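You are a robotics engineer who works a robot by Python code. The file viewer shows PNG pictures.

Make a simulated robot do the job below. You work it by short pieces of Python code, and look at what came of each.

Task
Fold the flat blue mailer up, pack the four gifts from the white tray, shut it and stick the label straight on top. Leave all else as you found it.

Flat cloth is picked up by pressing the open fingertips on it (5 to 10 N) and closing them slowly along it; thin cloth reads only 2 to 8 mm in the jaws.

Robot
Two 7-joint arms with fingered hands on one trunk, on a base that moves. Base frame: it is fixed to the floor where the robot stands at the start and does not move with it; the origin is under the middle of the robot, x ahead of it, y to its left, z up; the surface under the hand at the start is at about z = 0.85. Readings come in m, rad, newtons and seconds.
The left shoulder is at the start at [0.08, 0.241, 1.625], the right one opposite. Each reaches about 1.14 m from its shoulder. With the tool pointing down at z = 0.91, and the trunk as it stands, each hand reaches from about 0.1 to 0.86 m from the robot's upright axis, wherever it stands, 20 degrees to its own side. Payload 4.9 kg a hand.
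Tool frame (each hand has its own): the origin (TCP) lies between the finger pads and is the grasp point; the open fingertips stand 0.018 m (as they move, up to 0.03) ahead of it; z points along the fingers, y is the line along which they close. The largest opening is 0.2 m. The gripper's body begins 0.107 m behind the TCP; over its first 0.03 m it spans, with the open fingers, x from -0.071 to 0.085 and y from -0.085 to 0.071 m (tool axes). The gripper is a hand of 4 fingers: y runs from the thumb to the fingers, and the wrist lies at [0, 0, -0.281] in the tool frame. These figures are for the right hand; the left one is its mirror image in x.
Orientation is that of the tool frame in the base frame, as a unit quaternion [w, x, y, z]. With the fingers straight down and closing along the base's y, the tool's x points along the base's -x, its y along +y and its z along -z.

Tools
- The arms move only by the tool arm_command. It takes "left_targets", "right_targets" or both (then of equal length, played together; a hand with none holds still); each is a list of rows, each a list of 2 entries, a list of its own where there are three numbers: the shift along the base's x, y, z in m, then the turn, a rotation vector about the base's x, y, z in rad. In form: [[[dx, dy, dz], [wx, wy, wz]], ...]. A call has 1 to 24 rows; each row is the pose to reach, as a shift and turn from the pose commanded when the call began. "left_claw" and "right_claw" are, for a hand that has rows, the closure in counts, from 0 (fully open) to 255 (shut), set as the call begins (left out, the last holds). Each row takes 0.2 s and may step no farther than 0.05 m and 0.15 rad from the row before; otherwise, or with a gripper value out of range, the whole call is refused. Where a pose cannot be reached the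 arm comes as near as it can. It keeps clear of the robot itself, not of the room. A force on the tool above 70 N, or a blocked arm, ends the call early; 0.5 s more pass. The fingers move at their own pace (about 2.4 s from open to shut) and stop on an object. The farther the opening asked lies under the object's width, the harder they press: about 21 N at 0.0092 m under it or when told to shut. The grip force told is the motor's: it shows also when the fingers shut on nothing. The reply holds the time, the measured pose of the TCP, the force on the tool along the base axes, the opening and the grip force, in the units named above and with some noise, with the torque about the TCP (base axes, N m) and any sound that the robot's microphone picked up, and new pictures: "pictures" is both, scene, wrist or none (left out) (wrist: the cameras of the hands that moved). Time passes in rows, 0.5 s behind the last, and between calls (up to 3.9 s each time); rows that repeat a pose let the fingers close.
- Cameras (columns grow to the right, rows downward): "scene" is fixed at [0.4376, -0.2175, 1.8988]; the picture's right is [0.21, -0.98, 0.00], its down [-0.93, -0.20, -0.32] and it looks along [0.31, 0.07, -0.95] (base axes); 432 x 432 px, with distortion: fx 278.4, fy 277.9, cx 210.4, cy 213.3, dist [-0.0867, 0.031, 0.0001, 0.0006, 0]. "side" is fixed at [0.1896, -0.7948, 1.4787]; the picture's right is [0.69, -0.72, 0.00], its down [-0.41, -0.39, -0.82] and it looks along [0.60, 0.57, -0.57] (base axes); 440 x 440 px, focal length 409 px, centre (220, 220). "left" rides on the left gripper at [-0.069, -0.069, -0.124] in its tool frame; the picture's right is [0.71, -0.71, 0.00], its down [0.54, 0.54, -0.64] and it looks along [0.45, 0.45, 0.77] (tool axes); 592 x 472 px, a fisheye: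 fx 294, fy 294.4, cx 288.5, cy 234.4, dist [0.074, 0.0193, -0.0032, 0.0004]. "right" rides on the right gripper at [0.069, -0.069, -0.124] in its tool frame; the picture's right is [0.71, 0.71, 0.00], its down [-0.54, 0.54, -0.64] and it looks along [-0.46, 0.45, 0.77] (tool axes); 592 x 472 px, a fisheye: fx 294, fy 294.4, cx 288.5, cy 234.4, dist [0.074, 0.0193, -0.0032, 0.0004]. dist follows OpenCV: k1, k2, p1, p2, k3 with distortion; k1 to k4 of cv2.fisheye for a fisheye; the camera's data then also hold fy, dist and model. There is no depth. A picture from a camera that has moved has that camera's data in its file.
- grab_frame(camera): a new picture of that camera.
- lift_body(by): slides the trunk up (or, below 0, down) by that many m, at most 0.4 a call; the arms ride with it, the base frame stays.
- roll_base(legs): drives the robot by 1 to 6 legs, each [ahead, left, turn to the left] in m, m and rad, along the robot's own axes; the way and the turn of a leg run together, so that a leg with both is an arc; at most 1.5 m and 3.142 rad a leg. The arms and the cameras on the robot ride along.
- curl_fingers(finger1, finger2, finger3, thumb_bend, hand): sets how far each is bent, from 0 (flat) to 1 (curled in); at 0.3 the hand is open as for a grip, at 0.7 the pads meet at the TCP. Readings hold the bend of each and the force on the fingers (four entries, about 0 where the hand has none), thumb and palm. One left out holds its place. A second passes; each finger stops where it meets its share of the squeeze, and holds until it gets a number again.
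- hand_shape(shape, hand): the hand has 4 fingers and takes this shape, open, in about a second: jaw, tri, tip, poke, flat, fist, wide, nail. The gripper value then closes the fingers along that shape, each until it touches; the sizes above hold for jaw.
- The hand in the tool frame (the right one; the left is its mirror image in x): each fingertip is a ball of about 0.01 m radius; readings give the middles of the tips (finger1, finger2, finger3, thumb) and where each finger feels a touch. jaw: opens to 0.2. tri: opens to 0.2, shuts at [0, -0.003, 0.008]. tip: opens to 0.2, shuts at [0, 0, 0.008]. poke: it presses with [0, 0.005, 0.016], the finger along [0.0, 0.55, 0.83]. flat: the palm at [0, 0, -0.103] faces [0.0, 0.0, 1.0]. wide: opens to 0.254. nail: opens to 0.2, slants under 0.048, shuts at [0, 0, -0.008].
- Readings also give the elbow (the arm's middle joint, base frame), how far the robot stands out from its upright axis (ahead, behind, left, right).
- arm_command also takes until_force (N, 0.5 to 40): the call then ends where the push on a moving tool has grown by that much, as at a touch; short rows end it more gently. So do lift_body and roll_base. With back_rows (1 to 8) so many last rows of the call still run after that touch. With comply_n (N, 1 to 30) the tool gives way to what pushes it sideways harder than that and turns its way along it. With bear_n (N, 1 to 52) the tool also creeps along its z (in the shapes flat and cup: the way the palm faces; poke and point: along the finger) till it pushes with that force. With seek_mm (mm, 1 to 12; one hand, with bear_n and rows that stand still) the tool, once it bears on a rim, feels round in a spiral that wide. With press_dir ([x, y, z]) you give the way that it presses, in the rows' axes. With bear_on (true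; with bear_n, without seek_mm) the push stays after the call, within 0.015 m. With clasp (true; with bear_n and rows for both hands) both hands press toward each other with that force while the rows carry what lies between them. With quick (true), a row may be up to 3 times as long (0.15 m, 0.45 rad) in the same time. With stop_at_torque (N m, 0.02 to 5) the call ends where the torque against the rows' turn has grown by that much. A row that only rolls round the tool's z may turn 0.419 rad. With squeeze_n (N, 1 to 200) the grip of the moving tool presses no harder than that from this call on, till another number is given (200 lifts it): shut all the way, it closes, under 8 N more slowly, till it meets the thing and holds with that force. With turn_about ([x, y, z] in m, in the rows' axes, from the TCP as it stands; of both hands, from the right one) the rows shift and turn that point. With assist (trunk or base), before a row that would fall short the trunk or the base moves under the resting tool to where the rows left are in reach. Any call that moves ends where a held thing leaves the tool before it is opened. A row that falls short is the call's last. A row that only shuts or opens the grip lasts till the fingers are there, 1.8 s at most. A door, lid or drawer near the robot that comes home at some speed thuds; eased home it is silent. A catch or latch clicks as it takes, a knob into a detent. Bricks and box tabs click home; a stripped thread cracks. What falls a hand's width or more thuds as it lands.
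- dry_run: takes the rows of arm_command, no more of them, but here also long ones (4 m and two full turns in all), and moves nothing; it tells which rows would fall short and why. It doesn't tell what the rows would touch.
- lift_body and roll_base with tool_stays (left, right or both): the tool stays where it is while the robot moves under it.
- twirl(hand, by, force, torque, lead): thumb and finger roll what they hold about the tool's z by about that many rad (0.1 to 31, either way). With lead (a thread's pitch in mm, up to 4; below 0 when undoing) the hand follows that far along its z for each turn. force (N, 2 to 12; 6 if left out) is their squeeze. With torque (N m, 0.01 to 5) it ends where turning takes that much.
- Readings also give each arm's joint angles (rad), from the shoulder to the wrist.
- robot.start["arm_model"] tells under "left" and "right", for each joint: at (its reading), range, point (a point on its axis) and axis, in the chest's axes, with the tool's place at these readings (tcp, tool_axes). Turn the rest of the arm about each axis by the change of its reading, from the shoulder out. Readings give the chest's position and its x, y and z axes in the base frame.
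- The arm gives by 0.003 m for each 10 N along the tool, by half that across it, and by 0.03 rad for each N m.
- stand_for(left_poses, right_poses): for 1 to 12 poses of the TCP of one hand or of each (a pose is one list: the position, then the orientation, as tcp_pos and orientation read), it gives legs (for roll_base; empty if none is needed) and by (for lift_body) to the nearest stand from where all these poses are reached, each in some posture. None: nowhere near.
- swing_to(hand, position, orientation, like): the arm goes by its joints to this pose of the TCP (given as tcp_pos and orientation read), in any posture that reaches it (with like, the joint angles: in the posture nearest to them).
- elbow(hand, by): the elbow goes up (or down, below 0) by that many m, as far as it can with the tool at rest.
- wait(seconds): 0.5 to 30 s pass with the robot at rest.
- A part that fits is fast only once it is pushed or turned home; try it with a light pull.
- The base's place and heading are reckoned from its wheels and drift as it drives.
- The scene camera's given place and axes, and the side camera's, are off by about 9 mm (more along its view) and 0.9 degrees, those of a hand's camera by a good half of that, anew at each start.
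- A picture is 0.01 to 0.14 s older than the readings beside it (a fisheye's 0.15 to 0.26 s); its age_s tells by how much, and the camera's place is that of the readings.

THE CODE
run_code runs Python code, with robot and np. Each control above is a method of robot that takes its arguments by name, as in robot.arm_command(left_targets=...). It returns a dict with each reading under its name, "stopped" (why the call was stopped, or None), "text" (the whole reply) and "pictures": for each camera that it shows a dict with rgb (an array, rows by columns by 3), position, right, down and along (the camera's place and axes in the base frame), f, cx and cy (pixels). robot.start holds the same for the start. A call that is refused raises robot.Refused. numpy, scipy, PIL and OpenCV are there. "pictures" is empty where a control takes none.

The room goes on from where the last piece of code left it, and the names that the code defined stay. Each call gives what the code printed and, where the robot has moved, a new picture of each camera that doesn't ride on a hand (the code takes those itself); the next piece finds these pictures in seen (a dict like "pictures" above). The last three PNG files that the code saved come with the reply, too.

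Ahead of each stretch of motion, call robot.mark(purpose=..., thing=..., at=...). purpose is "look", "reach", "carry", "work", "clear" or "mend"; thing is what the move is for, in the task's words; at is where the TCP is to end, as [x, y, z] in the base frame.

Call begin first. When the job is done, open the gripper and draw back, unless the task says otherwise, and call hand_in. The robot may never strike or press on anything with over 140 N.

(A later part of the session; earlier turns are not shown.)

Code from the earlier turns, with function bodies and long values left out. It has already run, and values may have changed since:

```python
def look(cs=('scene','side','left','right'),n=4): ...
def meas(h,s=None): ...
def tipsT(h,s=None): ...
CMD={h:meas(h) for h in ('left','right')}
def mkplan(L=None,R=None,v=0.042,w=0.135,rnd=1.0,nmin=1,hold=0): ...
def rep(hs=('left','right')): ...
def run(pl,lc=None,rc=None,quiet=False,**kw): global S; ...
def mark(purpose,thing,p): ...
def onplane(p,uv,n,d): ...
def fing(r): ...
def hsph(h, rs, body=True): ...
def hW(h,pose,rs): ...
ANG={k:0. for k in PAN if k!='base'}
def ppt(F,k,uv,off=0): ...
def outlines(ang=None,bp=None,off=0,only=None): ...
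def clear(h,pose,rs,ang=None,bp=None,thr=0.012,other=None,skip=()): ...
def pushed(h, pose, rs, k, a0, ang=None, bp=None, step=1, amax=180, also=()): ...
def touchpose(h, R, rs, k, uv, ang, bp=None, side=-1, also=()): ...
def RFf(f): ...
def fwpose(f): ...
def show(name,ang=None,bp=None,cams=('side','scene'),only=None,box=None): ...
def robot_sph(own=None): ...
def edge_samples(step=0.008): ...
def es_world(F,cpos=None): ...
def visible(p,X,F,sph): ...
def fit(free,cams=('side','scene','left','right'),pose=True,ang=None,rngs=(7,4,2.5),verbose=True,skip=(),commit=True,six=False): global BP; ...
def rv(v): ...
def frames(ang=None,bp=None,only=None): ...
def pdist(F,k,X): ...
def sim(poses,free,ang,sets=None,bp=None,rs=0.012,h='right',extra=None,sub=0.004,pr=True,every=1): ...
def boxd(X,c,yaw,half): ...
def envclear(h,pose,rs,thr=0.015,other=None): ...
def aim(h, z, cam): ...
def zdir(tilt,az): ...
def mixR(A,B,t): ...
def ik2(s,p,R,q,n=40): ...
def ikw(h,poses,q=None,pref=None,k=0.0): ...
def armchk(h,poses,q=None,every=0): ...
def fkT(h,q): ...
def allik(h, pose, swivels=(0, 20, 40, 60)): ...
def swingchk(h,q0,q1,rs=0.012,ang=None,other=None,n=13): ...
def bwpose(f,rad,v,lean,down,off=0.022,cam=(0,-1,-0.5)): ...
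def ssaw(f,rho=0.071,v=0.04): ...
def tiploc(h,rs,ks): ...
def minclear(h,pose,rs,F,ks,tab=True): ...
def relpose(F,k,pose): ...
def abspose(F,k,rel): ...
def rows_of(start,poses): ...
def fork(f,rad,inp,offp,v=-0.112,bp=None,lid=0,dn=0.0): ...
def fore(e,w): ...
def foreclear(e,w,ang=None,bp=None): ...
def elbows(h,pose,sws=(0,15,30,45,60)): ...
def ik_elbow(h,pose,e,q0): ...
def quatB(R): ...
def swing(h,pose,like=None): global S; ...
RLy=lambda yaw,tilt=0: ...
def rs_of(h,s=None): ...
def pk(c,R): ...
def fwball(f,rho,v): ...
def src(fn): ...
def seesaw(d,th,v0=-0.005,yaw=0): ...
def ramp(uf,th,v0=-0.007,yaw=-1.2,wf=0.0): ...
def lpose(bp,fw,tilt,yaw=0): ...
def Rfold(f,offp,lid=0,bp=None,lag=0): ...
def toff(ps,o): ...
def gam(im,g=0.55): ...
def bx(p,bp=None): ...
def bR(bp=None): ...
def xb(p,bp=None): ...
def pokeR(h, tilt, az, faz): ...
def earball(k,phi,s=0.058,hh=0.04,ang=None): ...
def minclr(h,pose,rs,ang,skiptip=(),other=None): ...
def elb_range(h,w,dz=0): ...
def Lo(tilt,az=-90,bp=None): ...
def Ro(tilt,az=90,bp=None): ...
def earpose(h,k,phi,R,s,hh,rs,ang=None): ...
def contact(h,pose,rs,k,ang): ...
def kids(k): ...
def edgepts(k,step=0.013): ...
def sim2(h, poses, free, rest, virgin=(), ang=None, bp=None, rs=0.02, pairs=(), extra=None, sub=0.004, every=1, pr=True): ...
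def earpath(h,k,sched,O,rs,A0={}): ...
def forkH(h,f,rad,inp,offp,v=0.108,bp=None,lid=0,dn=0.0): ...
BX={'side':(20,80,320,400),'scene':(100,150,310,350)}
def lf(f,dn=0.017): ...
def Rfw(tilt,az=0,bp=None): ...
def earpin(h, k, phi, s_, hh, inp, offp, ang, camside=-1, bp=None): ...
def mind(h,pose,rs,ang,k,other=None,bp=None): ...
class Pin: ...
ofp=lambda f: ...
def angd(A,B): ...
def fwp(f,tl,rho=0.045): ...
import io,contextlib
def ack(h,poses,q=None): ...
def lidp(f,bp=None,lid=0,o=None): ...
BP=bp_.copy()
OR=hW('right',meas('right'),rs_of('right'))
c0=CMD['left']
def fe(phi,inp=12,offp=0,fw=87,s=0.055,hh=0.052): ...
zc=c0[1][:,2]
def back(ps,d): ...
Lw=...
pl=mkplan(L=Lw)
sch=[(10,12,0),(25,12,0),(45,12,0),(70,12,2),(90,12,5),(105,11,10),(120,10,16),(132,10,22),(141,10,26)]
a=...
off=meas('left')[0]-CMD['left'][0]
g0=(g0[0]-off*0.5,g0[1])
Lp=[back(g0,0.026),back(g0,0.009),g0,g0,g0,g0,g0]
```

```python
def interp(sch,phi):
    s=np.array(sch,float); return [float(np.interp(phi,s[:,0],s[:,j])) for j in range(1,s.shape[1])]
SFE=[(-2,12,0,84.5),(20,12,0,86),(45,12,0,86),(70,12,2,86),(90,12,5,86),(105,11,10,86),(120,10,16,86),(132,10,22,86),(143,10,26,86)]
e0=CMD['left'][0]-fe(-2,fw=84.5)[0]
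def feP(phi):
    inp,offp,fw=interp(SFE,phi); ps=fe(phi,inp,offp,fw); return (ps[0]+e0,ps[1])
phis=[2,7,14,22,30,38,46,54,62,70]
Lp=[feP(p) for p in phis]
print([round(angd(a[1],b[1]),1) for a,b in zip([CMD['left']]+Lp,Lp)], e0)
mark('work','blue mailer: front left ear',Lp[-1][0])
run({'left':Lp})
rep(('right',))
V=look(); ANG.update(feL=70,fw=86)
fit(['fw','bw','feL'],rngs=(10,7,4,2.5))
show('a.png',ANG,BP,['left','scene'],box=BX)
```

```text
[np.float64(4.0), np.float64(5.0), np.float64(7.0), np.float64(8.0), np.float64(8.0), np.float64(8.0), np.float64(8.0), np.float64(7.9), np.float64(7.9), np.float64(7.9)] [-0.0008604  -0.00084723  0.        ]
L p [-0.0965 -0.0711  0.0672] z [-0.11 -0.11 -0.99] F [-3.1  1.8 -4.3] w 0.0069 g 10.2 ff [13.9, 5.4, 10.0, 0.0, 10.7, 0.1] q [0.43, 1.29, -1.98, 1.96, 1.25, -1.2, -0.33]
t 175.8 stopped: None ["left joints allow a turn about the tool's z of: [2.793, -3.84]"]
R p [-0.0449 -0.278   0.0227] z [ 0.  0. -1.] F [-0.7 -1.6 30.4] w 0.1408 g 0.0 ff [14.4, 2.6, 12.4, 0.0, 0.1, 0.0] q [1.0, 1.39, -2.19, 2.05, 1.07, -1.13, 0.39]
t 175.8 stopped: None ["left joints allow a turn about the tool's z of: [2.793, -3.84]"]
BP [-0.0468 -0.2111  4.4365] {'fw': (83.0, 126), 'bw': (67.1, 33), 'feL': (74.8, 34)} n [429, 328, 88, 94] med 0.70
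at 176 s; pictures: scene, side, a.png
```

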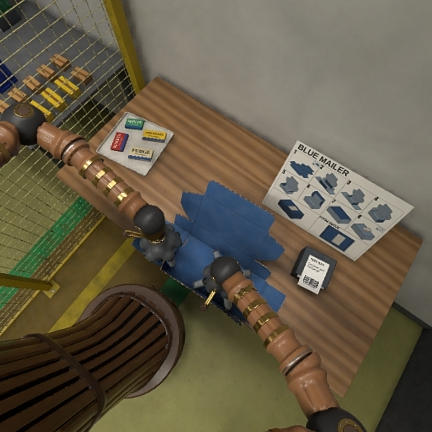

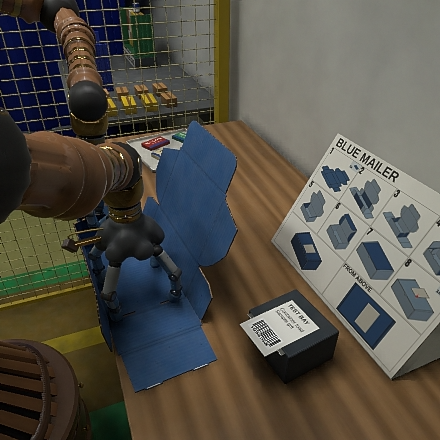

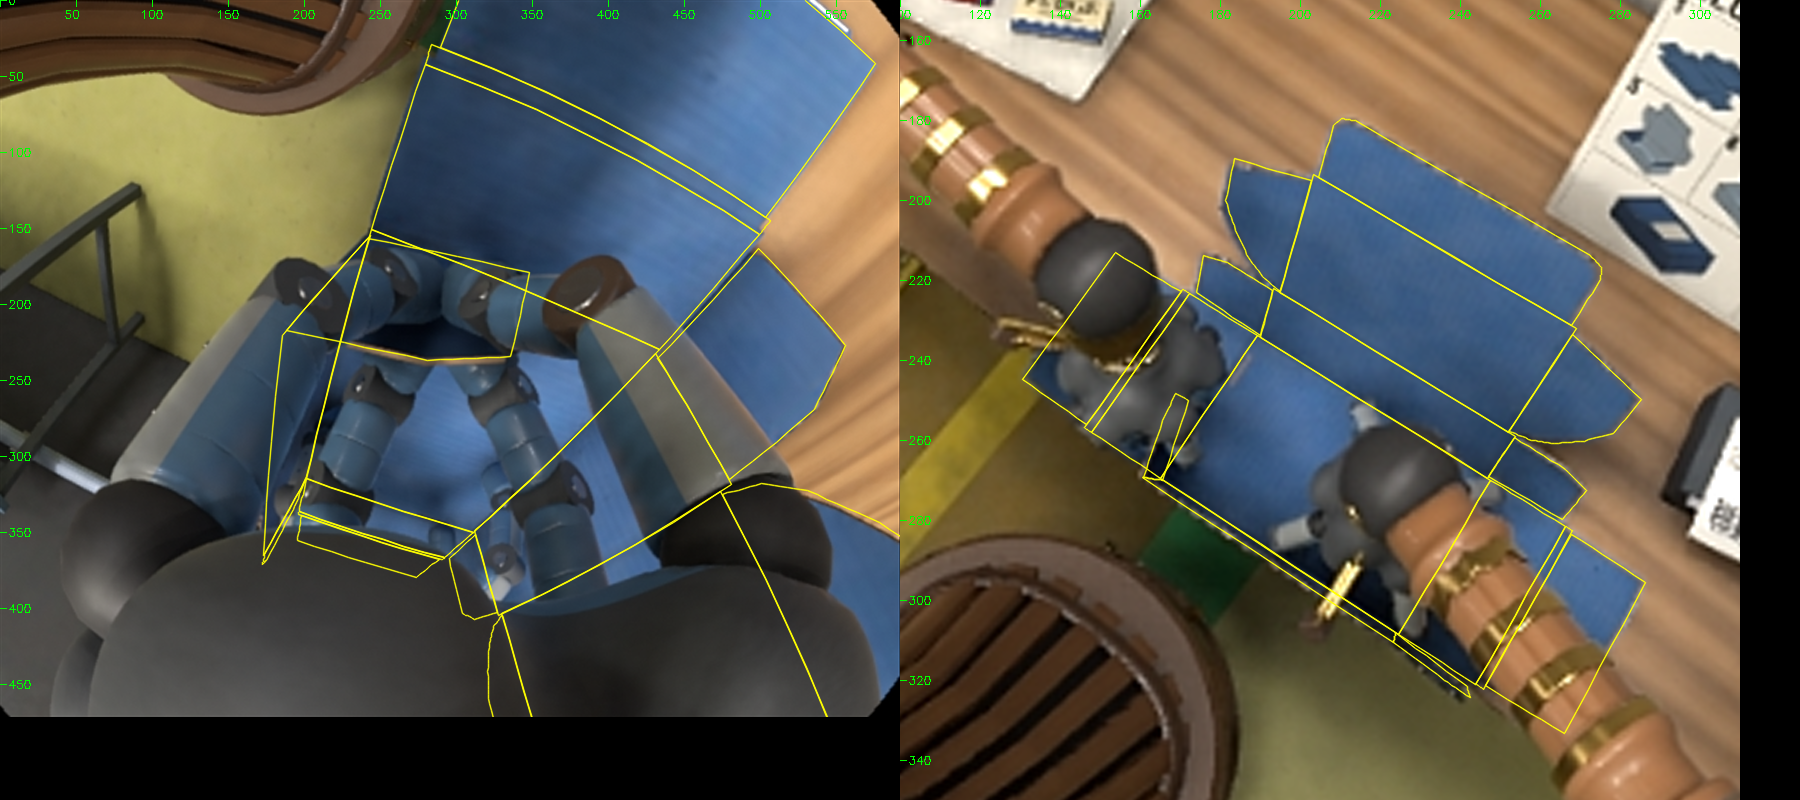

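```python
phis=[78,86,94,102,110,118,125,131,136,139,140,140]
Lp=[]
for i,p in enumerate(phis):
    ps=feP(p); Lp.append((ps[0]+np.array([0,0,-0.004])*min(1,(i+1)/3),ps[1]))
print([round(angd(a[1],b[1]),1) for a,b in zip([CMD['left']]+Lp,Lp)])
Lp=mkplan(L=Lp,w=0.14,rnd=0.3)['left']+[Lp[-1]] if max(angd(a[1],b[1]) for a,b in zip([CMD['left']]+Lp,Lp))>8.5 else Lp
print(len(Lp))
mark('work','blue mailer: front left ear',Lp[-1][0])
run({'left':Lp})
rep(('right',))
V=look(); ANG.update(feL=140,fw=85)
fit(['fw','bw','feL'],rngs=(10,7,4,2.5))
show('a.png',ANG,BP,['left','right'])
```

```text
[np.float64(8.2), np.float64(7.8), np.float64(7.8), np.float64(7.9), np.float64(8.0), np.float64(8.1), np.float64(7.2), np.float64(6.2), np.float64(5.0), np.float64(3.0), np.float64(1.0), np.float64(0.0)]
12
L p [-0.1019 -0.1249  0.0624] z [-0.35 -0.16 -0.92] F [-0.6 13.8  3.3] w 0.0069 g 9.8 ff [16.8, 27.8, 13.9, 0.1, 19.3, 0.2] q [0.29, 1.28, -1.94, 1.72, 1.61, -1.15, -1.74]
t 178.7 stopped: None ["left joints allow a turn about the tool's z of: [1.222, -4.712]"]
R p [-0.0469 -0.2784  0.0235] z [ 0.  0. -1.] F [-0.6 -4.2 30.3] w 0.141 g 0.1 ff [17.1, 0.7, 13.1, 0.0, 0.0, 0.0] q [1.0, 1.39, -2.19, 2.05, 1.08, -1.13, 0.38]
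t 178.7 stopped: None ["left joints allow a turn about the tool's z of: [1.222, -4.712]"]
BP [-0.0486 -0.2136  5.4808] {'fw': (89.0, 114), 'bw': (66.1, 53), 'feL': (139.8, 20)} n [430, 263, 91, 60] med 0.69
at 179 s; pictures: scene, side, a.png
```

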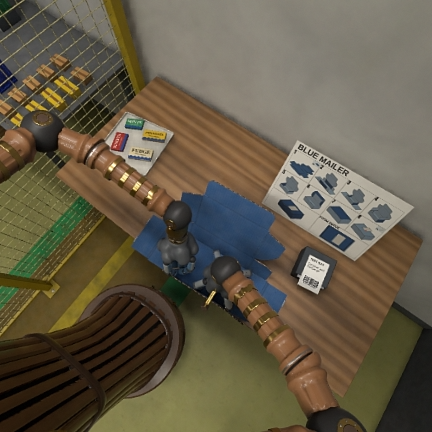

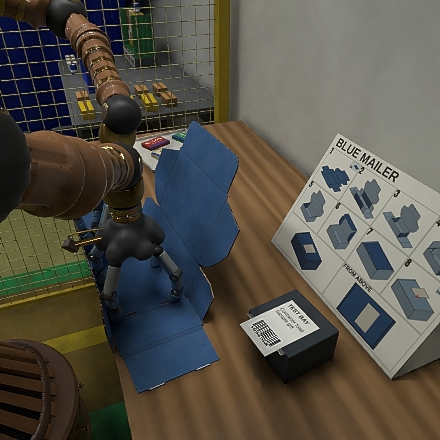

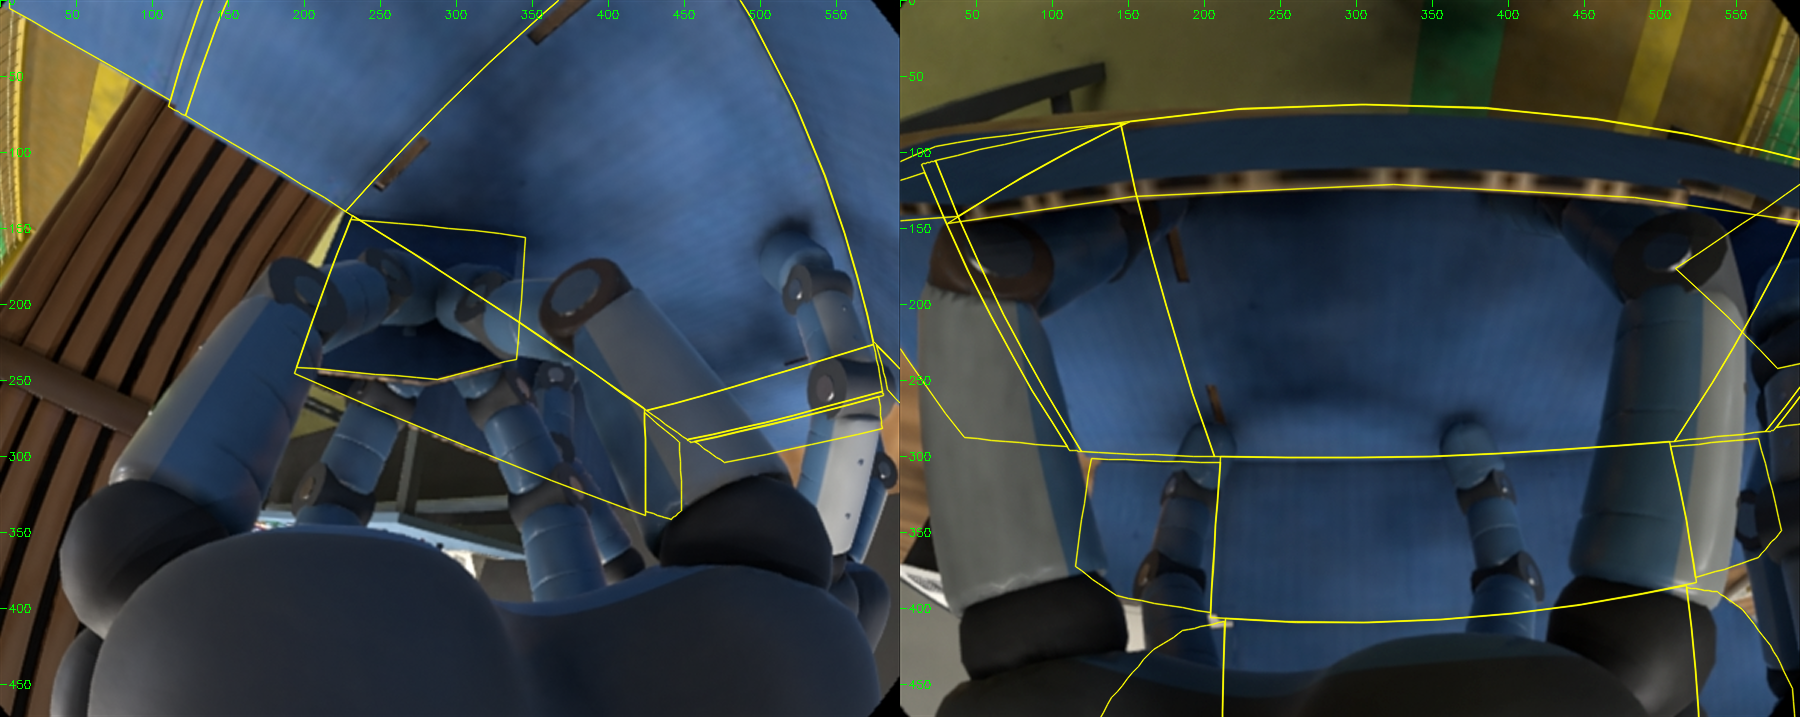

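```python
phis=[136,130,123,115,107,99,92,86,83]
Lp=[]
for i,p in enumerate(phis):
    ps=feP(p); Lp.append((ps[0]+np.array([0,0,-0.004+0.001*min(1,(i+1)/3)]),ps[1]))
print([round(angd(a[1],b[1]),1) for a,b in zip([CMD['left']]+Lp,Lp)])
mark('work','blue mailer: front left ear',Lp[-1][0])
run({'left':Lp})
rep(('right',))
V=look(); ANG.update(feL=86,fw=86)
fit(['fw','bw','feL'],rngs=(10,7,4,2.5))
show('a.png',ANG,BP,['left','right'])
```

```text
[np.float64(5.0), np.float64(6.1), np.float64(7.3), np.float64(8.2), np.float64(8.1), np.float64(8.0), np.float64(6.9), np.float64(5.9), np.float64(2.9)]
L p [-0.0916 -0.0857  0.0655] z [-0.12 -0.1  -0.99] F [1.1 1.4 0.1] w 0.0078 g 10.0 ff [15.1, 8.1, 11.1, 0.0, 13.1, 0.1] q [0.37, 1.32, -1.99, 1.92, 1.29, -1.17, -0.52]
t 181.0 stopped: None ["left joints allow a turn about the tool's z of: [2.443, -4.014]"]
R p [-0.0437 -0.2792  0.023 ] z [ 0.  0. -1.] F [-0.3 -5.6 31.5] w 0.141 g 0.1 ff [16.1, 1.9, 13.7, 0.1, 0.0, 0.0] q [1.0, 1.39, -2.19, 2.05, 1.07, -1.13, 0.38]
t 181.0 stopped: None ["left joints allow a turn about the tool's z of: [2.443, -4.014]"]
BP [-0.0489 -0.2138  5.6742] {'fw': (88.1, 125), 'bw': (66.1, 31), 'feL': (91.2, 36)} n [432, 303, 102, 102] med 0.62
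at 181 s; pictures: scene, side, a.png
```

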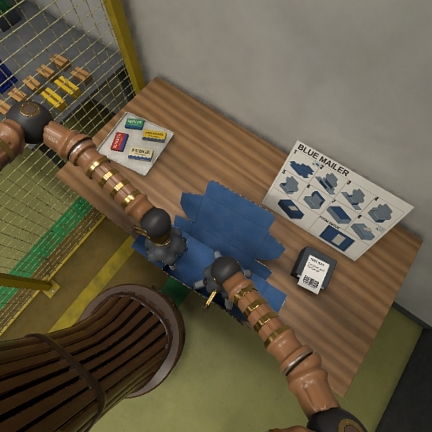

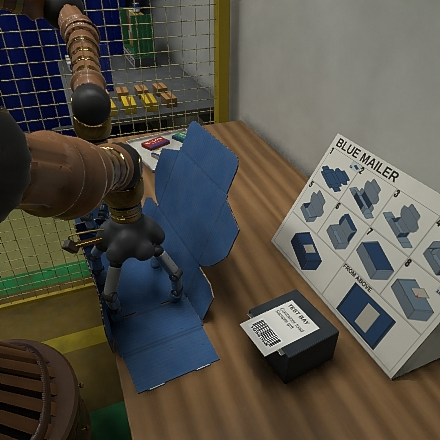

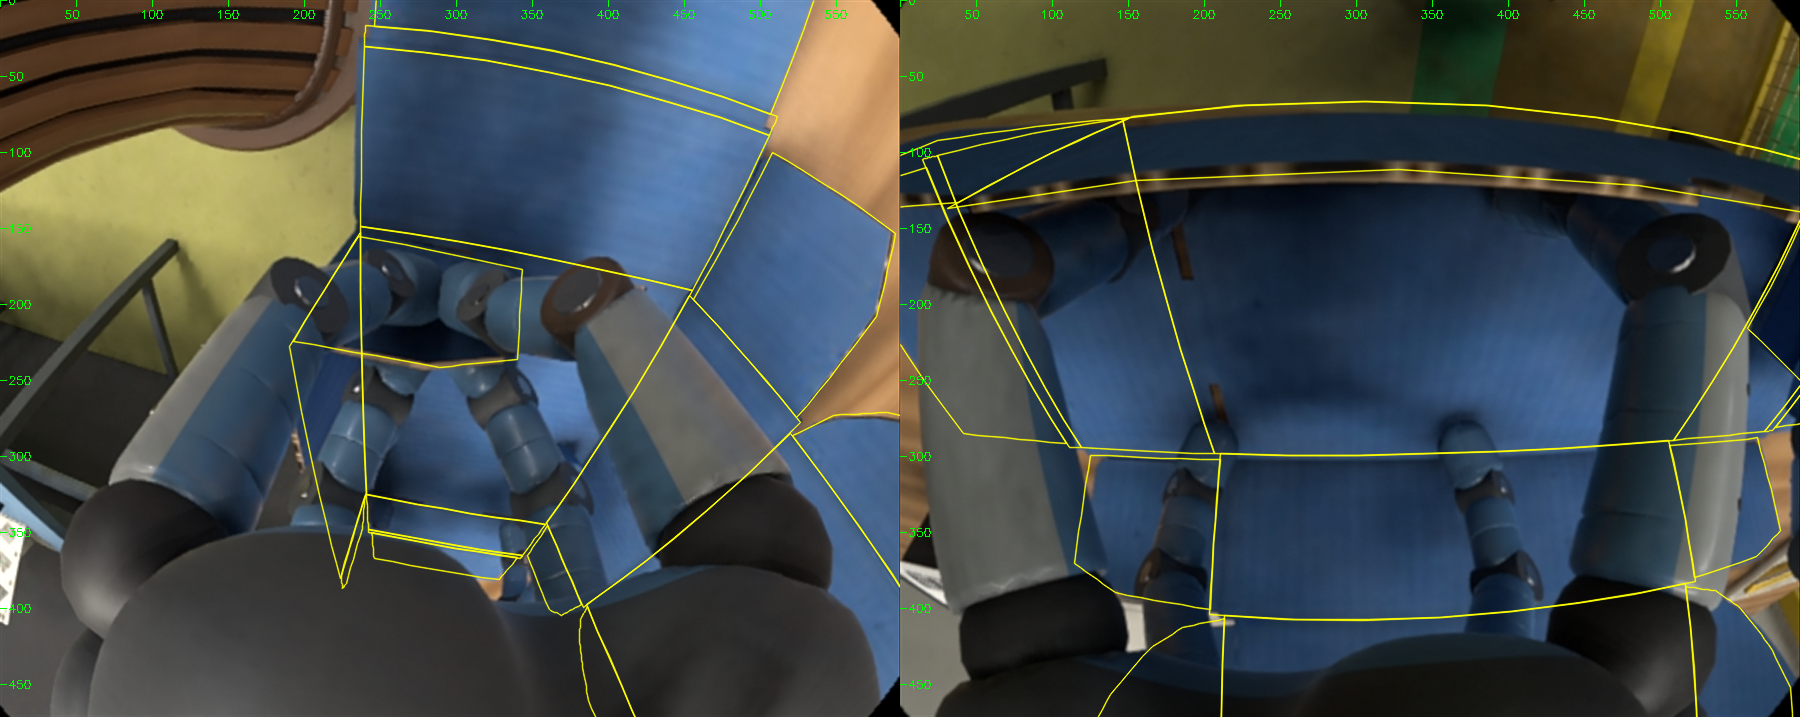

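```python
def be(phi,inp=45,offp=0,bw=68,s=0.055,hh=0.05):
    a=dict(ANG); a['bw']=bw; a['beL']=phi
    return earpin('left','beL',phi,s,hh,inp,offp,a,-1,BP)
OR=hW('right',meas('right'),rs_of('right'))
A=dict(ANG); A['feL']=80; A['fw']=84; A['lid']=0
for phi,opts in ((-2,((35,0),(40,0),(45,0))),(30,((35,0),(40,0),(45,0))),(60,((30,0),(35,0),(40,0))),(90,((25,0),(35,0),(40,5))),(120,((25,10),(35,5),(40,10))),(141,((25,16),(35,12),(35,16),(40,16)))):
    for inp,offp in opts:
        a=dict(A); a['beL']=phi; a['bw']=69
        ps=be(phi,inp,offp,69)
        print(' ',phi,inp,offp,xb(ps[0]).round(3),(bR().T@ps[1][:,2]).round(2),clear('left',ps,[0.011 if phi>0 else 0.032]*4,a,BP,thr=0.015,other=OR,skip=('beL',)))
```

```text
-2 35 0 [0.104 0.187 0.054] [-0.31 -0.57 -0.76] {'lfL': (10, 'palm')}
  -2 40 0 [0.104 0.187 0.053] [-0.3  -0.64 -0.71] {'table': (14, 'f1 tip')}
  -2 45 0 [0.104 0.188 0.053] [-0.28 -0.71 -0.65] {'table': (12, 'f1 tip')}
  30 35 0 [0.074 0.179 0.065] [-0.03 -0.5  -0.87] {'lfL': (5, 'th prox')}
  30 40 0 [0.074 0.179 0.065] [ 0.03 -0.56 -0.83] {'lfL': (9, 'th prox')}
  30 45 0 [0.074 0.18  0.064] [ 0.08 -0.61 -0.79] {'lfL': (13, 'th prox')}
  60 30 0 [0.055 0.157 0.073] [ 0.09 -0.25 -0.96] {'lfL': (11, 'th prox')}
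  60 35 0 [0.054 0.157 0.073] [ 0.17 -0.29 -0.94] {}
  60 40 0 [0.053 0.157 0.073] [ 0.25 -0.32 -0.91] {}
  90 25 0 [0.048 0.127 0.076] [ 0.07 -0.   -1.  ] {}
  90 35 0 [0.047 0.127 0.076] [ 0.24 -0.   -0.97] {}
  90 40 5 [0.046 0.128 0.075] [ 0.32 -0.09 -0.94] {}
  120 25 10 [0.055 0.099 0.073] [ 0.1   0.06 -0.99] {'lid': (10, 'f3 prox'), 'other': (33, 'f2 prox', 'palm')}
  120 35 5 [0.054 0.098 0.073] [ 0.21  0.21 -0.95] {'other': (8, 'wrist', 'wrist')}
  120 40 10 [0.053 0.099 0.073] [ 0.32  0.17 -0.93] {'other': (12, 'palm', 'palm')}
  141 25 16 [0.066 0.083 0.068] [ 0.13  0.14 -0.98] {'bw': (7, 'f3 tip'), 'lid': (-3, 'f3 prox'), 'other': (11, 'f2 prox', 'f2 prox')}
  141 35 12 [0.066 0.082 0.068] [ 0.19  0.31 -0.93] {'bw': (9, 'f3 tip'), 'lid': (1, 'f3 prox'), 'other': (-35, 'wrist', 'wrist')}
  141 35 16 [0.066 0.083 0.068] [ 0.24  0.26 -0.94] {'bw': (10, 'f3 tip'), 'lid': (5, 'f3 prox'), 'other': (-22, 'wrist', 'wrist')}
  141 40 16 [0.065 0.082 0.068] [ 0.3   0.31 -0.9 ] {'bw': (12, 'f3 tip'), 'lid': (9, 'f3 prox'), 'other': (-37, 'wrist', 'wrist')}
at 181 s; pictures: none, as the robot has not moved
```

```python
for phi,opts in ((125,((28,12),(28,16),(32,16))),(138,((25,20),(28,20),(28,24),(31,22),(31,26)))):
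    for inp,offp in opts:
        a=dict(A); a['beL']=phi; a['bw']=69
        ps=be(phi,inp,offp,69,0.056,0.056)
        print(' ',phi,inp,offp,xb(ps[0]).round(3),(bR().T@ps[1][:,2]).round(2),clear('left',ps,[0.011]*4,a,BP,thr=0.02,other=OR,skip=('beL',)))
SBE=[(-2,42,0,67),(25,42,0,69),(60,36,0,69),(90,31,4,69),(110,29,10,69),(125,28,16,69),(138,28,22,69)]
def beP0(phi):
    inp,offp,bw=interp(SBE,phi); return be(phi,inp,offp,bw,0.056,0.055)
g1=beP0(-2); c0=CMD['left']
print(angd(c0[1],g1[1]), xb(g1[0]), xb(back(g1,0.045)[0]))
Lw=[(c0[0]+np.array([0,0,0.0005]),c0[1],0.0005/3),back(c0,0.02)+(0.015,),back(c0,0.05),(bx((0.05,0.215,0.125)),mixR(c0[1],g1[1],0.6)),back(g1,0.055),back(g1,0.042)+(0.012,)]
pl=mkplan(L=Lw)
for i,ps in enumerate(pl['left']):
    r=min(0.032,0.011+0.042*0.2*(i+1))
    print(i,xb(ps[0]).round(3),round(r,3),clear('left',ps,[r]*4,A,BP,thr=0.012,other=OR))
old=CMD['left']; CMD['left']=pl['left'][-1]
pp=mkplan(L=[g1]+[beP0(p) for p in (25,60,90,110,125,138)]); CMD['left']=old
ack('left',pl['left']); ack('left',pl['left']+pp['left'])
```

```text
125 28 12 [0.058 0.094 0.078] [ 0.15  0.09 -0.98] {'bw': (20, 'f3 tip'), 'lid': (11, 'f3 prox'), 'other': (26, 'f2 prox', 'palm')}
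  125 28 16 [0.058 0.095 0.078] [ 0.19  0.03 -0.98] {'lid': (14, 'f3 prox'), 'other': (30, 'f2 prox', 'palm')}
  125 32 16 [0.057 0.095 0.078] [ 0.25  0.07 -0.97] {'lid': (19, 'f3 prox'), 'other': (24, 'f2 prox', 'palm')}
  138 25 20 [0.066 0.085 0.075] [ 0.18  0.07 -0.98] {'bw': (12, 'f3 tip'), 'lid': (4, 'f3 prox'), 'other': (18, 'f2 prox', 'f2 prox')}
  138 28 20 [0.065 0.085 0.075] [ 0.22  0.1  -0.97] {'bw': (13, 'f3 tip'), 'lid': (7, 'f3 prox'), 'other': (16, 'f2 prox', 'f2 prox')}
  138 28 24 [0.065 0.085 0.075] [ 0.26  0.05 -0.96] {'bw': (15, 'f3 tip'), 'lid': (11, 'f3 prox'), 'other': (19, 'f2 prox', 'f2 prox')}
  138 31 22 [0.065 0.085 0.075] [ 0.27  0.1  -0.96] {'bw': (15, 'f3 tip'), 'lid': (11, 'f3 prox'), 'other': (15, 'palm', 'palm')}
  138 31 26 [0.064 0.085 0.075] [ 0.32  0.05 -0.95] {'bw': (15, 'f3 tip'), 'lid': (15, 'f3 prox'), 'other': (19, 'f2 prox', 'f2 prox')}
98.41602914992613 [0.10764316 0.18861569 0.05676414] [0.12167712 0.21870823 0.08713662]
0 [-0.03   0.134  0.062] 0.019 {'feL': (-4, 'th tip')}
1 [-0.03   0.134  0.062] 0.028 {'feL': (1, 'th tip')}
2 [-0.03   0.135  0.067] 0.032 {'feL': (5, 'th tip')}
3 [-0.028  0.136  0.081] 0.032 {'feL': (6, 'th tip')}
4 [-0.023  0.14   0.1  ] 0.032 {}
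5 [-0.015  0.148  0.113] 0.032 {}
6 [-0.005  0.158  0.115] 0.032 {}
7 [0.004 0.168 0.117] 0.032 {}
8 [0.014 0.178 0.118] 0.032 {}
9 [0.024 0.188 0.12 ] 0.032 {}
10 [0.033 0.198 0.122] 0.032 {}
11 [0.043 0.207 0.123] 0.032 {}
12 [0.054 0.214 0.122] 0.032 {}
13 [0.068 0.217 0.118] 0.032 {}
14 [0.082 0.22  0.111] 0.032 {}
15 [0.097 0.222 0.105] 0.032 {}
16 [0.111 0.223 0.099] 0.032 {}
17 [0.12  0.222 0.093] 0.032 {}
18 [0.121 0.217 0.085] 0.032 {}
left forearm-trunk 0.496 ik err 0.0491 last q [ 0.83  0.83 -1.52  1.5   1.64 -1.34 -3.  ] elbow [-0.23  0.43  0.31] max|v| 0.51 min elbow w 0.31 | q4max 2.05 q6 -1.34 -0.78
left forearm-trunk 0.400 ik err 0.0491 last q [ 0.14  0.56 -1.19  1.75  0.29 -1.92 -0.43] elbow [-0.23  0.21  0.24] max|v| 0.51 min elbow w 0.24 | q4max 2.05 q6 -1.92 -0.78
at 181 s; pictures: none, as the robot has not moved
```

```python
def aq(h,poses):
    buf=io.StringIO()
    with contextlib.redirect_stdout(buf): o=armchk(h,poses)
    return np.array([x[0] for x in o]),np.array([x[1] for x in o]),np.array([x[2] for x in o])
print([ (j['range']) for j in robot.start['arm_model']['left']['joints']] if 'joints' in robot.start['arm_model']['left'] else robot.start['arm_model']['left'].keys())
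for inp in (30,36,42):
  for offp in (0,-8,-15):
    g=be(-2,inp,offp,67,0.056,0.055)
    Lw=[back(c0,0.05),(bx((0.05,0.215,0.125)),mixR(c0[1],g[1],0.6)),back(g,0.05),g]
    P=mkplan(L=Lw)['left']; Q,E,EL=aq('left',P)
    a=dict(A); a['beL']=-2; a['bw']=66
    print(inp,offp,Q[-1].round(2),Q[:,6].min().round(2),E.max().round(3),clear('left',g,[0.032]*4,a,BP,thr=0.015,skip=('beL',)),clear('left',g,[0.011]*4,a,BP,thr=0.015,skip=('beL',)))
```

```text
dict_keys(['at', 'range', 'point', 'axis', 'slides', 'tcp', 'tool_axes'])
30 0 [ 0.67  1.03 -1.7   1.47  1.69 -1.22 -3.  ] -3.0 0.016 {'lfL': (-2, 'palm')} {'lfL': (-2, 'palm')}
30 -8 [ 0.67  1.23 -1.94  1.62  1.73 -0.91 -2.93] -2.93 0.0 {'lfL': (4, 'palm')} {'lfL': (4, 'palm')}
30 -15 [ 0.67  1.32 -2.04  1.73  1.6  -0.73 -2.74] -2.74 0.0 {'lfL': (0, 'th prox')} {'lfL': (-2, 'th prox')}
36 0 [ 0.73  0.9  -1.61  1.48  1.63 -1.27 -3.  ] -3.0 0.031 {'lfL': (13, 'palm')} {'lfL': (13, 'palm')}
36 -8 [ 0.73  1.19 -1.94  1.62  1.78 -0.84 -3.  ] -3.0 0.0 {} {'lfL': (14, 'th prox')}
36 -15 [ 0.72  1.3  -2.06  1.73  1.66 -0.63 -2.8 ] -2.8 0.0 {'lfL': (7, 'th prox')} {'lfL': (5, 'th prox')}
42 0 [ 0.79  0.8  -1.55  1.48  1.61 -1.29 -3.  ] -3.0 0.05 {} {}
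42 -8 [ 0.84  1.01 -1.83  1.62  1.68 -0.94 -3.  ] -3.0 0.014 {} {}
42 -15 [ 0.77  1.28 -2.09  1.73  1.74 -0.55 -2.9 ] -2.9 0.0 {'lfL': (13, 'th prox')} {'lfL': (12, 'th prox')}
at 181 s; pictures: none, as the robot has not moved
```

```python
SBE=[(-2,39,-13,66.5),(25,41,-4,69),(60,36,0,69),(90,31,4,69),(110,29,10,69),(125,29,16,69),(140,29,21,69)]
g1=beP0(-2); ax=be(-2,39,0,66.5,0.056,0.055)[1][:,2]
pre=lambda d:(g1[0]-ax*d,g1[1])
Lw=[(c0[0]+np.array([0,0,0.0005]),c0[1],0.0005/3),back(c0,0.02)+(0.015,),back(c0,0.05),(bx((0.05,0.21,0.125)),mixR(c0[1],g1[1],0.65)),pre(0.058),pre(0.044)+(0.012,)]
pl=mkplan(L=Lw,w=0.145)
for i,ps in enumerate(pl['left']):
    r=min(0.032,0.011+0.042*0.2*(i+1))
    c=clear('left',ps,[r]*4,A,BP,thr=0.012,other=OR)
    if c: print(i,xb(ps[0]).round(3),round(r,3),c)
print(len(pl['left']))
for p in (10,25,40,60,90,110,125,138):
    a=dict(A); a['beL']=p; a['bw']=69; print(p,clear('left',beP0(p),[0.011]*4,a,BP,thr=0.015,other=OR,skip=('beL',)))
old=CMD['left']; CMD['left']=pl['left'][-1]
pp=mkplan(L=[g1]+[beP0(p) for p in (25,60,90,110,125,138)]); CMD['left']=old
ack('left',pl['left']); ack('left',pl['left']+pp['left'])
Q,E,EL=aq('left',pl['left']+pp['left']); print(Q.min(0).round(2),Q.max(0).round(2),E.max())
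print(robot.start['arm_model']['left']['range'])
if E.max()<0.002:
    mark('reach','blue mailer: back left ear',g1[0])
    run(pl,lc=199)
    V=look(); ANG.update(feL=80,fw=84,lid=0)
    fit(['fw','bw','feL','beL'],rngs=(10,7,4,2.5))
    show('a.png',ANG,BP,['left','scene'],box=BX)
```

```text
0 [-0.03   0.134  0.062] 0.019 {'feL': (-4, 'th tip')}
1 [-0.03   0.134  0.062] 0.028 {'feL': (1, 'th tip')}
2 [-0.03   0.135  0.066] 0.032 {'feL': (5, 'th tip')}
3 [-0.028  0.136  0.078] 0.032 {'feL': (6, 'th tip')}
4 [-0.024  0.14   0.098] 0.032 {'feL': (12, 'f2 tip')}
14 [0.092 0.218 0.11 ] 0.032 {'lfL': (12, 'th tip')}
18
10 {'lfL': (11, 'th prox')}
25 {'lfL': (7, 'th prox')}
40 {'lfL': (7, 'th prox')}
60 {}
90 {}
110 {}
125 {'other': (28, 'f2 prox', 'palm')}
138 {'bw': (14, 'f3 tip'), 'lid': (8, 'f3 prox'), 'other': (15, 'f2 prox', 'f2 prox')}
left forearm-trunk 0.496 ik err 0.0002 last q [ 0.81  1.28 -1.99  1.72  1.8  -0.73 -2.97] elbow [-0.17  0.5   0.46] max|v| 0.50 min elbow w 0.46 | q4max 2.08 q6 -1.19 -0.64
left forearm-trunk 0.479 ik err 0.0002 last q [ 0.2   0.99 -1.64  1.73  0.75 -1.72 -0.04] elbow [-0.11  0.25  0.36] max|v| 0.50 min elbow w 0.36 | q4max 2.08 q6 -1.72 -0.52
[ 0.2   0.99 -2.12  1.72  0.75 -1.72 -2.97] [ 0.81  1.47 -1.64  2.08  1.8  -0.52 -0.04] 0.0001791642608170767
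[[-1.8675, 1.8675], [-1.15192, 2.16421], [-2.56563, 2.56563], [0.03491, 2.56563], [-2.86234, 2.86234], [-2.00713, 2.00713], [-3.00197, 3.00197]]
L p [0.0513 0.0108 0.0901] z [-0.06 -0.63 -0.78] F [-0.7 -0.8  0.1] w 0.0446 g 0.0 ff [0.1, 0.1, 0.0, 0.1, 0.1, 0.0] q [0.81, 1.3, -2.0, 1.74, 1.78, -0.72, -2.94]
t 186.9 stopped: None ["left joints allow a turn about the tool's z of: [0.0, -6.283]"]
BP [-0.0483 -0.2135  5.4857] {'fw': (83.5, 136), 'bw': (65.8, 49), 'feL': (74.8, 69), 'beL': (-1.9, 51)} n [438, 421, 144, 91] med 0.76
at 187 s; pictures: scene, side, a.png
```

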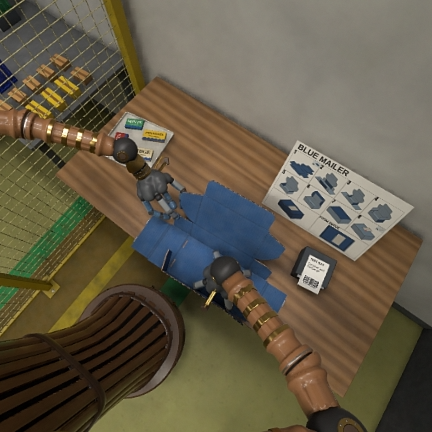

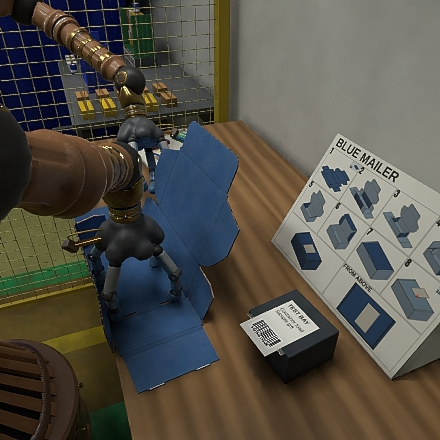

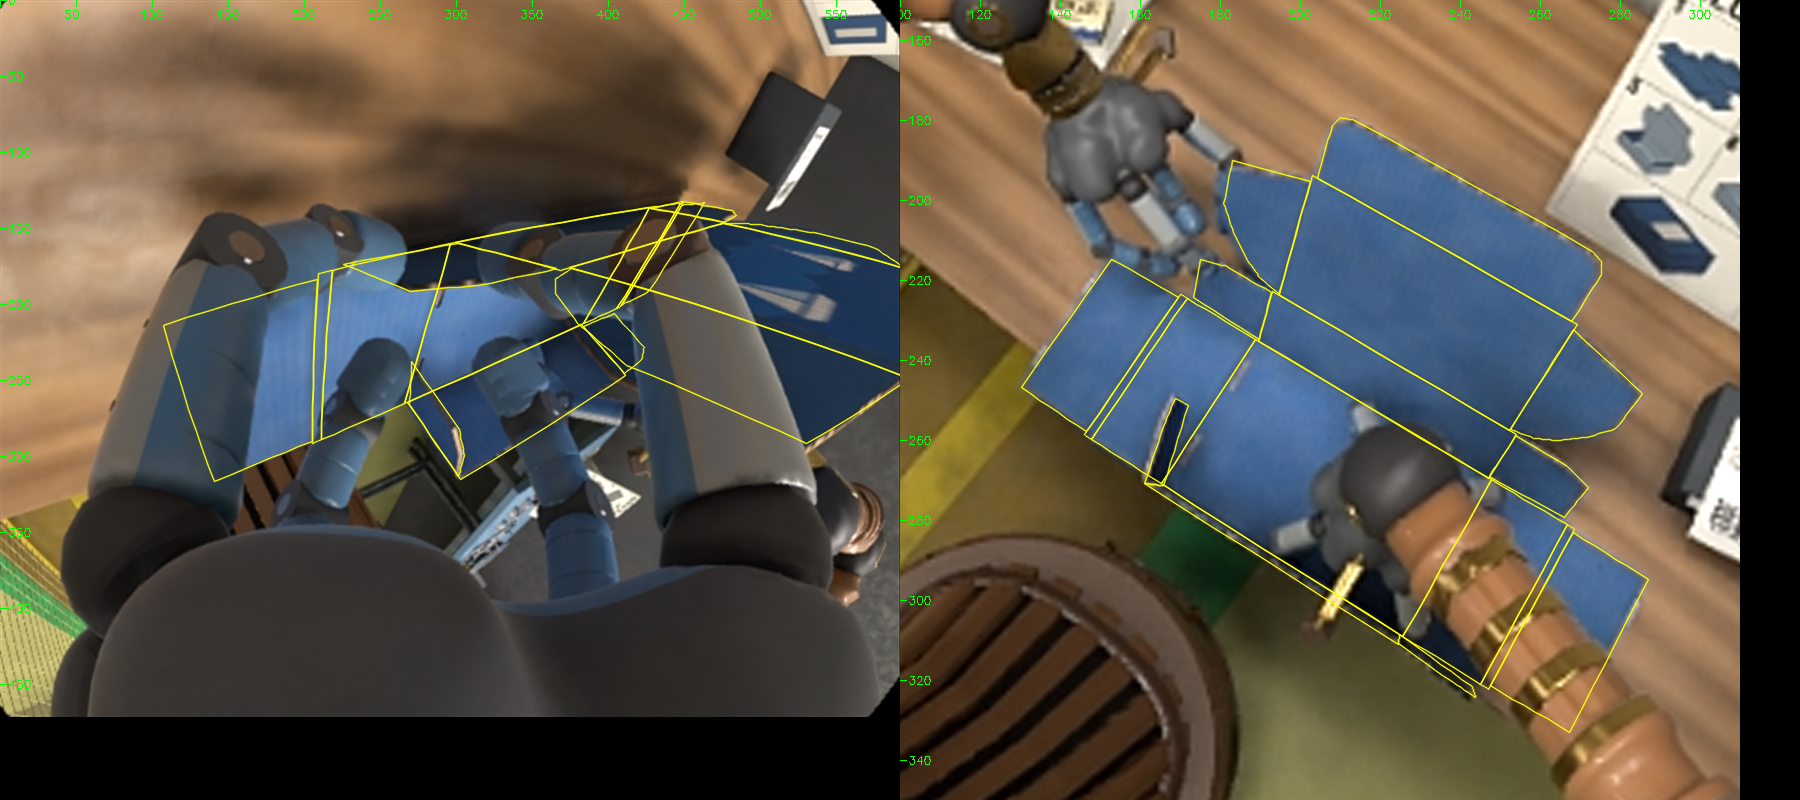

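```python
g1=beP0(-2); ax=be(-2,39,0,66.5,0.056,0.055)[1][:,2]
off=meas('left')[0]-CMD['left'][0]; print(off)
g1=(g1[0]-0.5*off,g1[1])
Lp=[pre(0.026),pre(0.009),g1,g1,g1,g1,g1]
mark('reach','blue mailer: back left ear',g1[0])
run({'left':Lp},lc=255,squeeze_n=10)
V=look()
fit(['fw','bw','beL'],rngs=(7,4,2.5))
F=frames(ANG,BP)
tp=tipsT('left'); print([xb(t).round(4) for t in tp]); Rk,ok=F['beL']; print(((tp-ok)@Rk).round(4))
show('a.png',ANG,BP,['left','scene'],box=BX)
```

```text
[ 0.00109733 -0.00223339  0.00176335]
L p [ 0.038  -0.0158  0.0581] z [-0.06 -0.62 -0.78] F [-1.7 -1.  -1.3] w 0.0066 g 9.7 ff [8.9, 9.0, 10.6, 0.0, 8.2, 0.0] q [0.76, 1.25, -2.03, 1.72, 1.73, -0.67, -2.9]
t 189.4 stopped: None ["left joints allow a turn about the tool's z of: [0.0, -6.283]"]
BP [-0.0479 -0.2136  5.4463] {'fw': (82.4, 133), 'bw': (67.0, 62), 'beL': (-7.9, 29)} n [428, 408, 139, 89] med 0.80
[array([0.1095, 0.1903, 0.0454]), array([0.0919, 0.1894, 0.0491]), array([0.096 , 0.1761, 0.0588]), array([0.1138, 0.1775, 0.0553])]
[[ 0.1331  0.1909  0.0004]
 [ 0.1296  0.1876  0.0177]
 [ 0.1402  0.1744  0.0159]
 [ 0.1438  0.1782 -0.0015]]
at 189 s; pictures: scene, side, a.png
```

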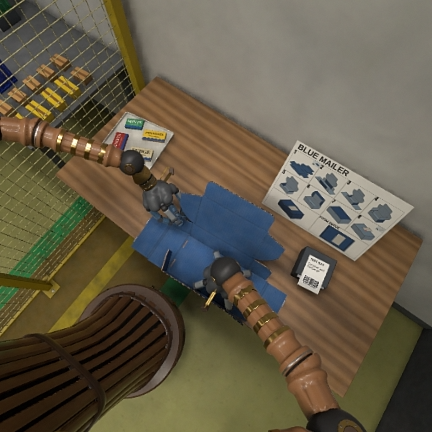

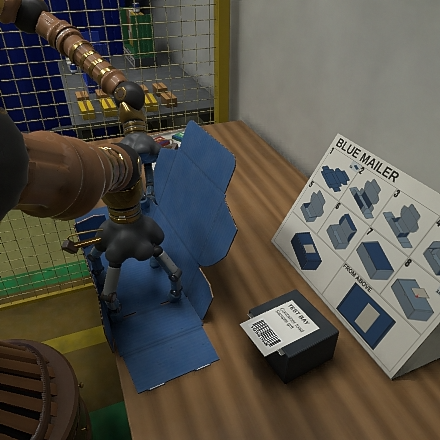

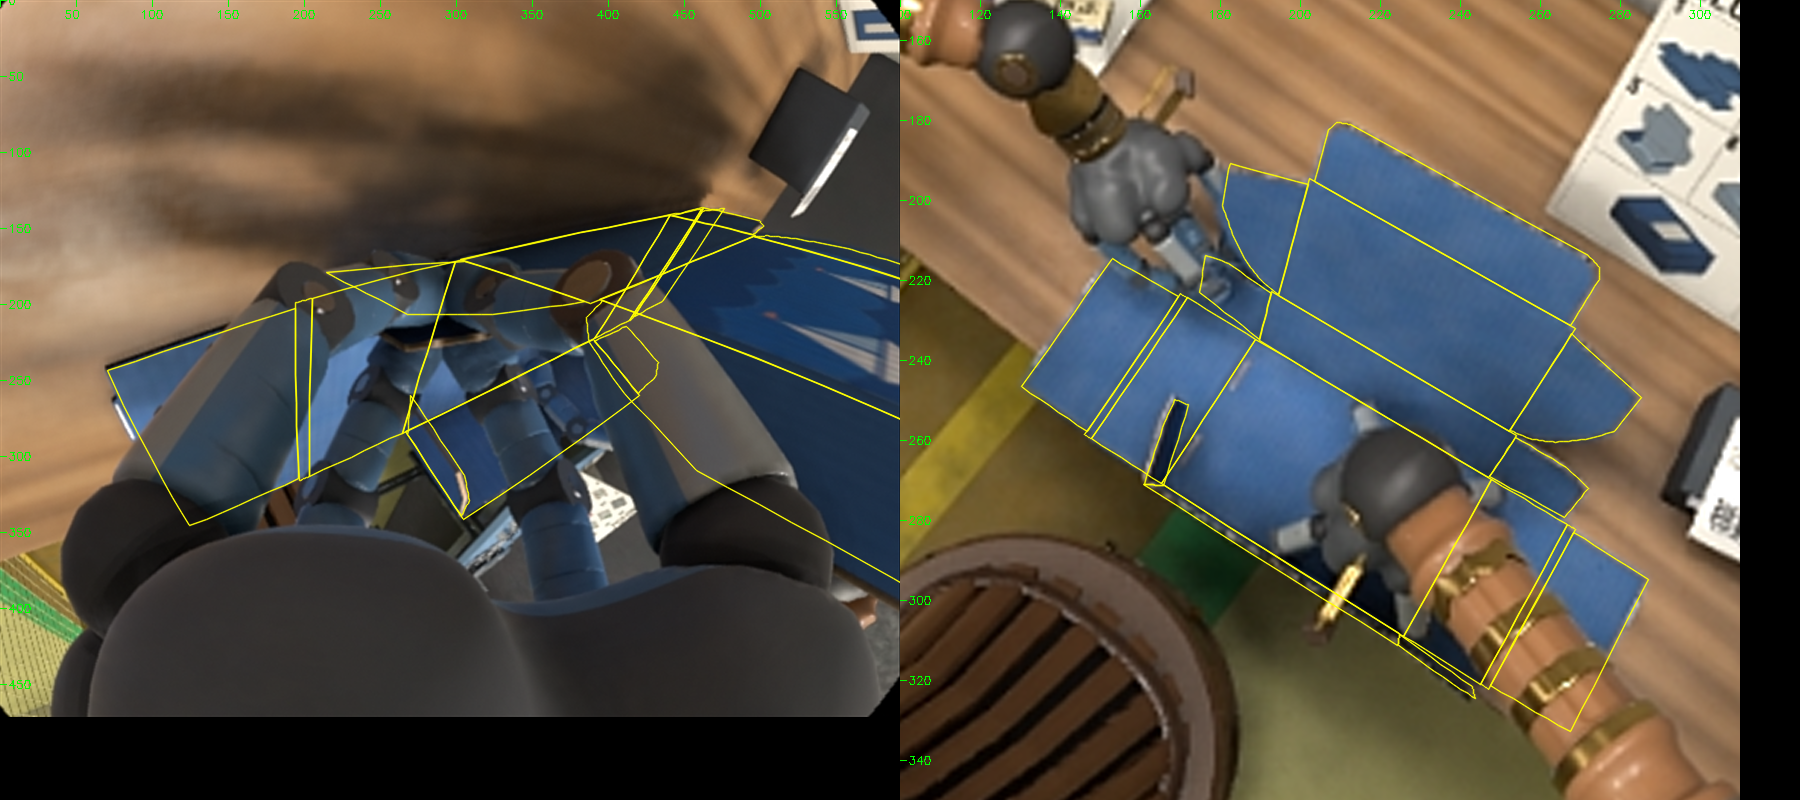

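```python
e0=CMD['left'][0]-beP0(-2)[0]
def beP(phi,dw=0):
    ps=beP0(phi); return (ps[0]+e0*max(0,1-phi/60)+np.array([0,0,dw]),ps[1])
phis=[2,7,14,21,28,36,44,52,60,68,75]
Lp=[beP(p,-0.002*min(1,p/50)) for p in phis]
print([round(angd(a[1],b[1]),1) for a,b in zip([CMD['left']]+Lp,Lp)], e0)
mark('work','blue mailer: back left ear',Lp[-1][0])
run({'left':Lp})
rep(('right',))
V=look(); ANG.update(beL=75,bw=69)
fit(['fw','bw','beL','feL'],rngs=(10,7,4,2.5))
F=frames(ANG,BP)
tp=tipsT('left'); print([xb(t).round(4) for t in tp]); Rk,ok=F['beL']; print(((tp-ok)@Rk).round(4))
show('a.png',ANG,BP,['left','scene'],box=BX)
```

```text
[np.float64(3.2), np.float64(4.0), np.float64(5.7), np.float64(5.7), np.float64(6.0), np.float64(7.5), np.float64(7.5), np.float64(7.6), np.float64(7.6), np.float64(7.6), np.float64(6.6)] [-0.00104493  0.00127309 -0.00088167]
L p [-0.0106 -0.0674  0.0789] z [ 0.21 -0.15 -0.96] F [2.2 2.1 0.6] w 0.0076 g 9.6 ff [11.2, 9.9, 12.1, 0.1, 12.4, 0.0] q [0.52, 1.15, -1.9, 2.0, 0.83, -1.32, -0.9]
t 192.1 stopped: None ["left joints allow a turn about the tool's z of: [2.793, -4.887]"]
R p [-0.046  -0.2791  0.0225] z [ 0.  0. -1.] F [-0.6 -3.  29.5] w 0.1392 g 0.0 ff [16.7, 0.9, 12.9, 0.0, 0.1, 0.0] q [1.0, 1.39, -2.2, 2.05, 1.08, -1.13, 0.37]
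t 192.1 stopped: None ["left joints allow a turn about the tool's z of: [2.793, -4.887]"]
BP [-0.0485 -0.2136  5.4794] {'fw': (83.1, 121), 'bw': (69.7, 31), 'beL': (76.5, 20), 'feL': (74.1, 38)} n [434, 322, 76, 77] med 0.77
[array([0.0482, 0.1499, 0.0682]), array([0.0431, 0.1335, 0.0706]), array([0.0594, 0.1317, 0.0745]), array([0.0636, 0.1468, 0.0724])]
[[ 0.1327  0.1858 -0.0091]
 [ 0.1332  0.1874  0.0081]
 [ 0.1425  0.1734  0.0066]
 [ 0.142   0.1724 -0.0092]]
at 192 s; pictures: scene, side, a.png
```

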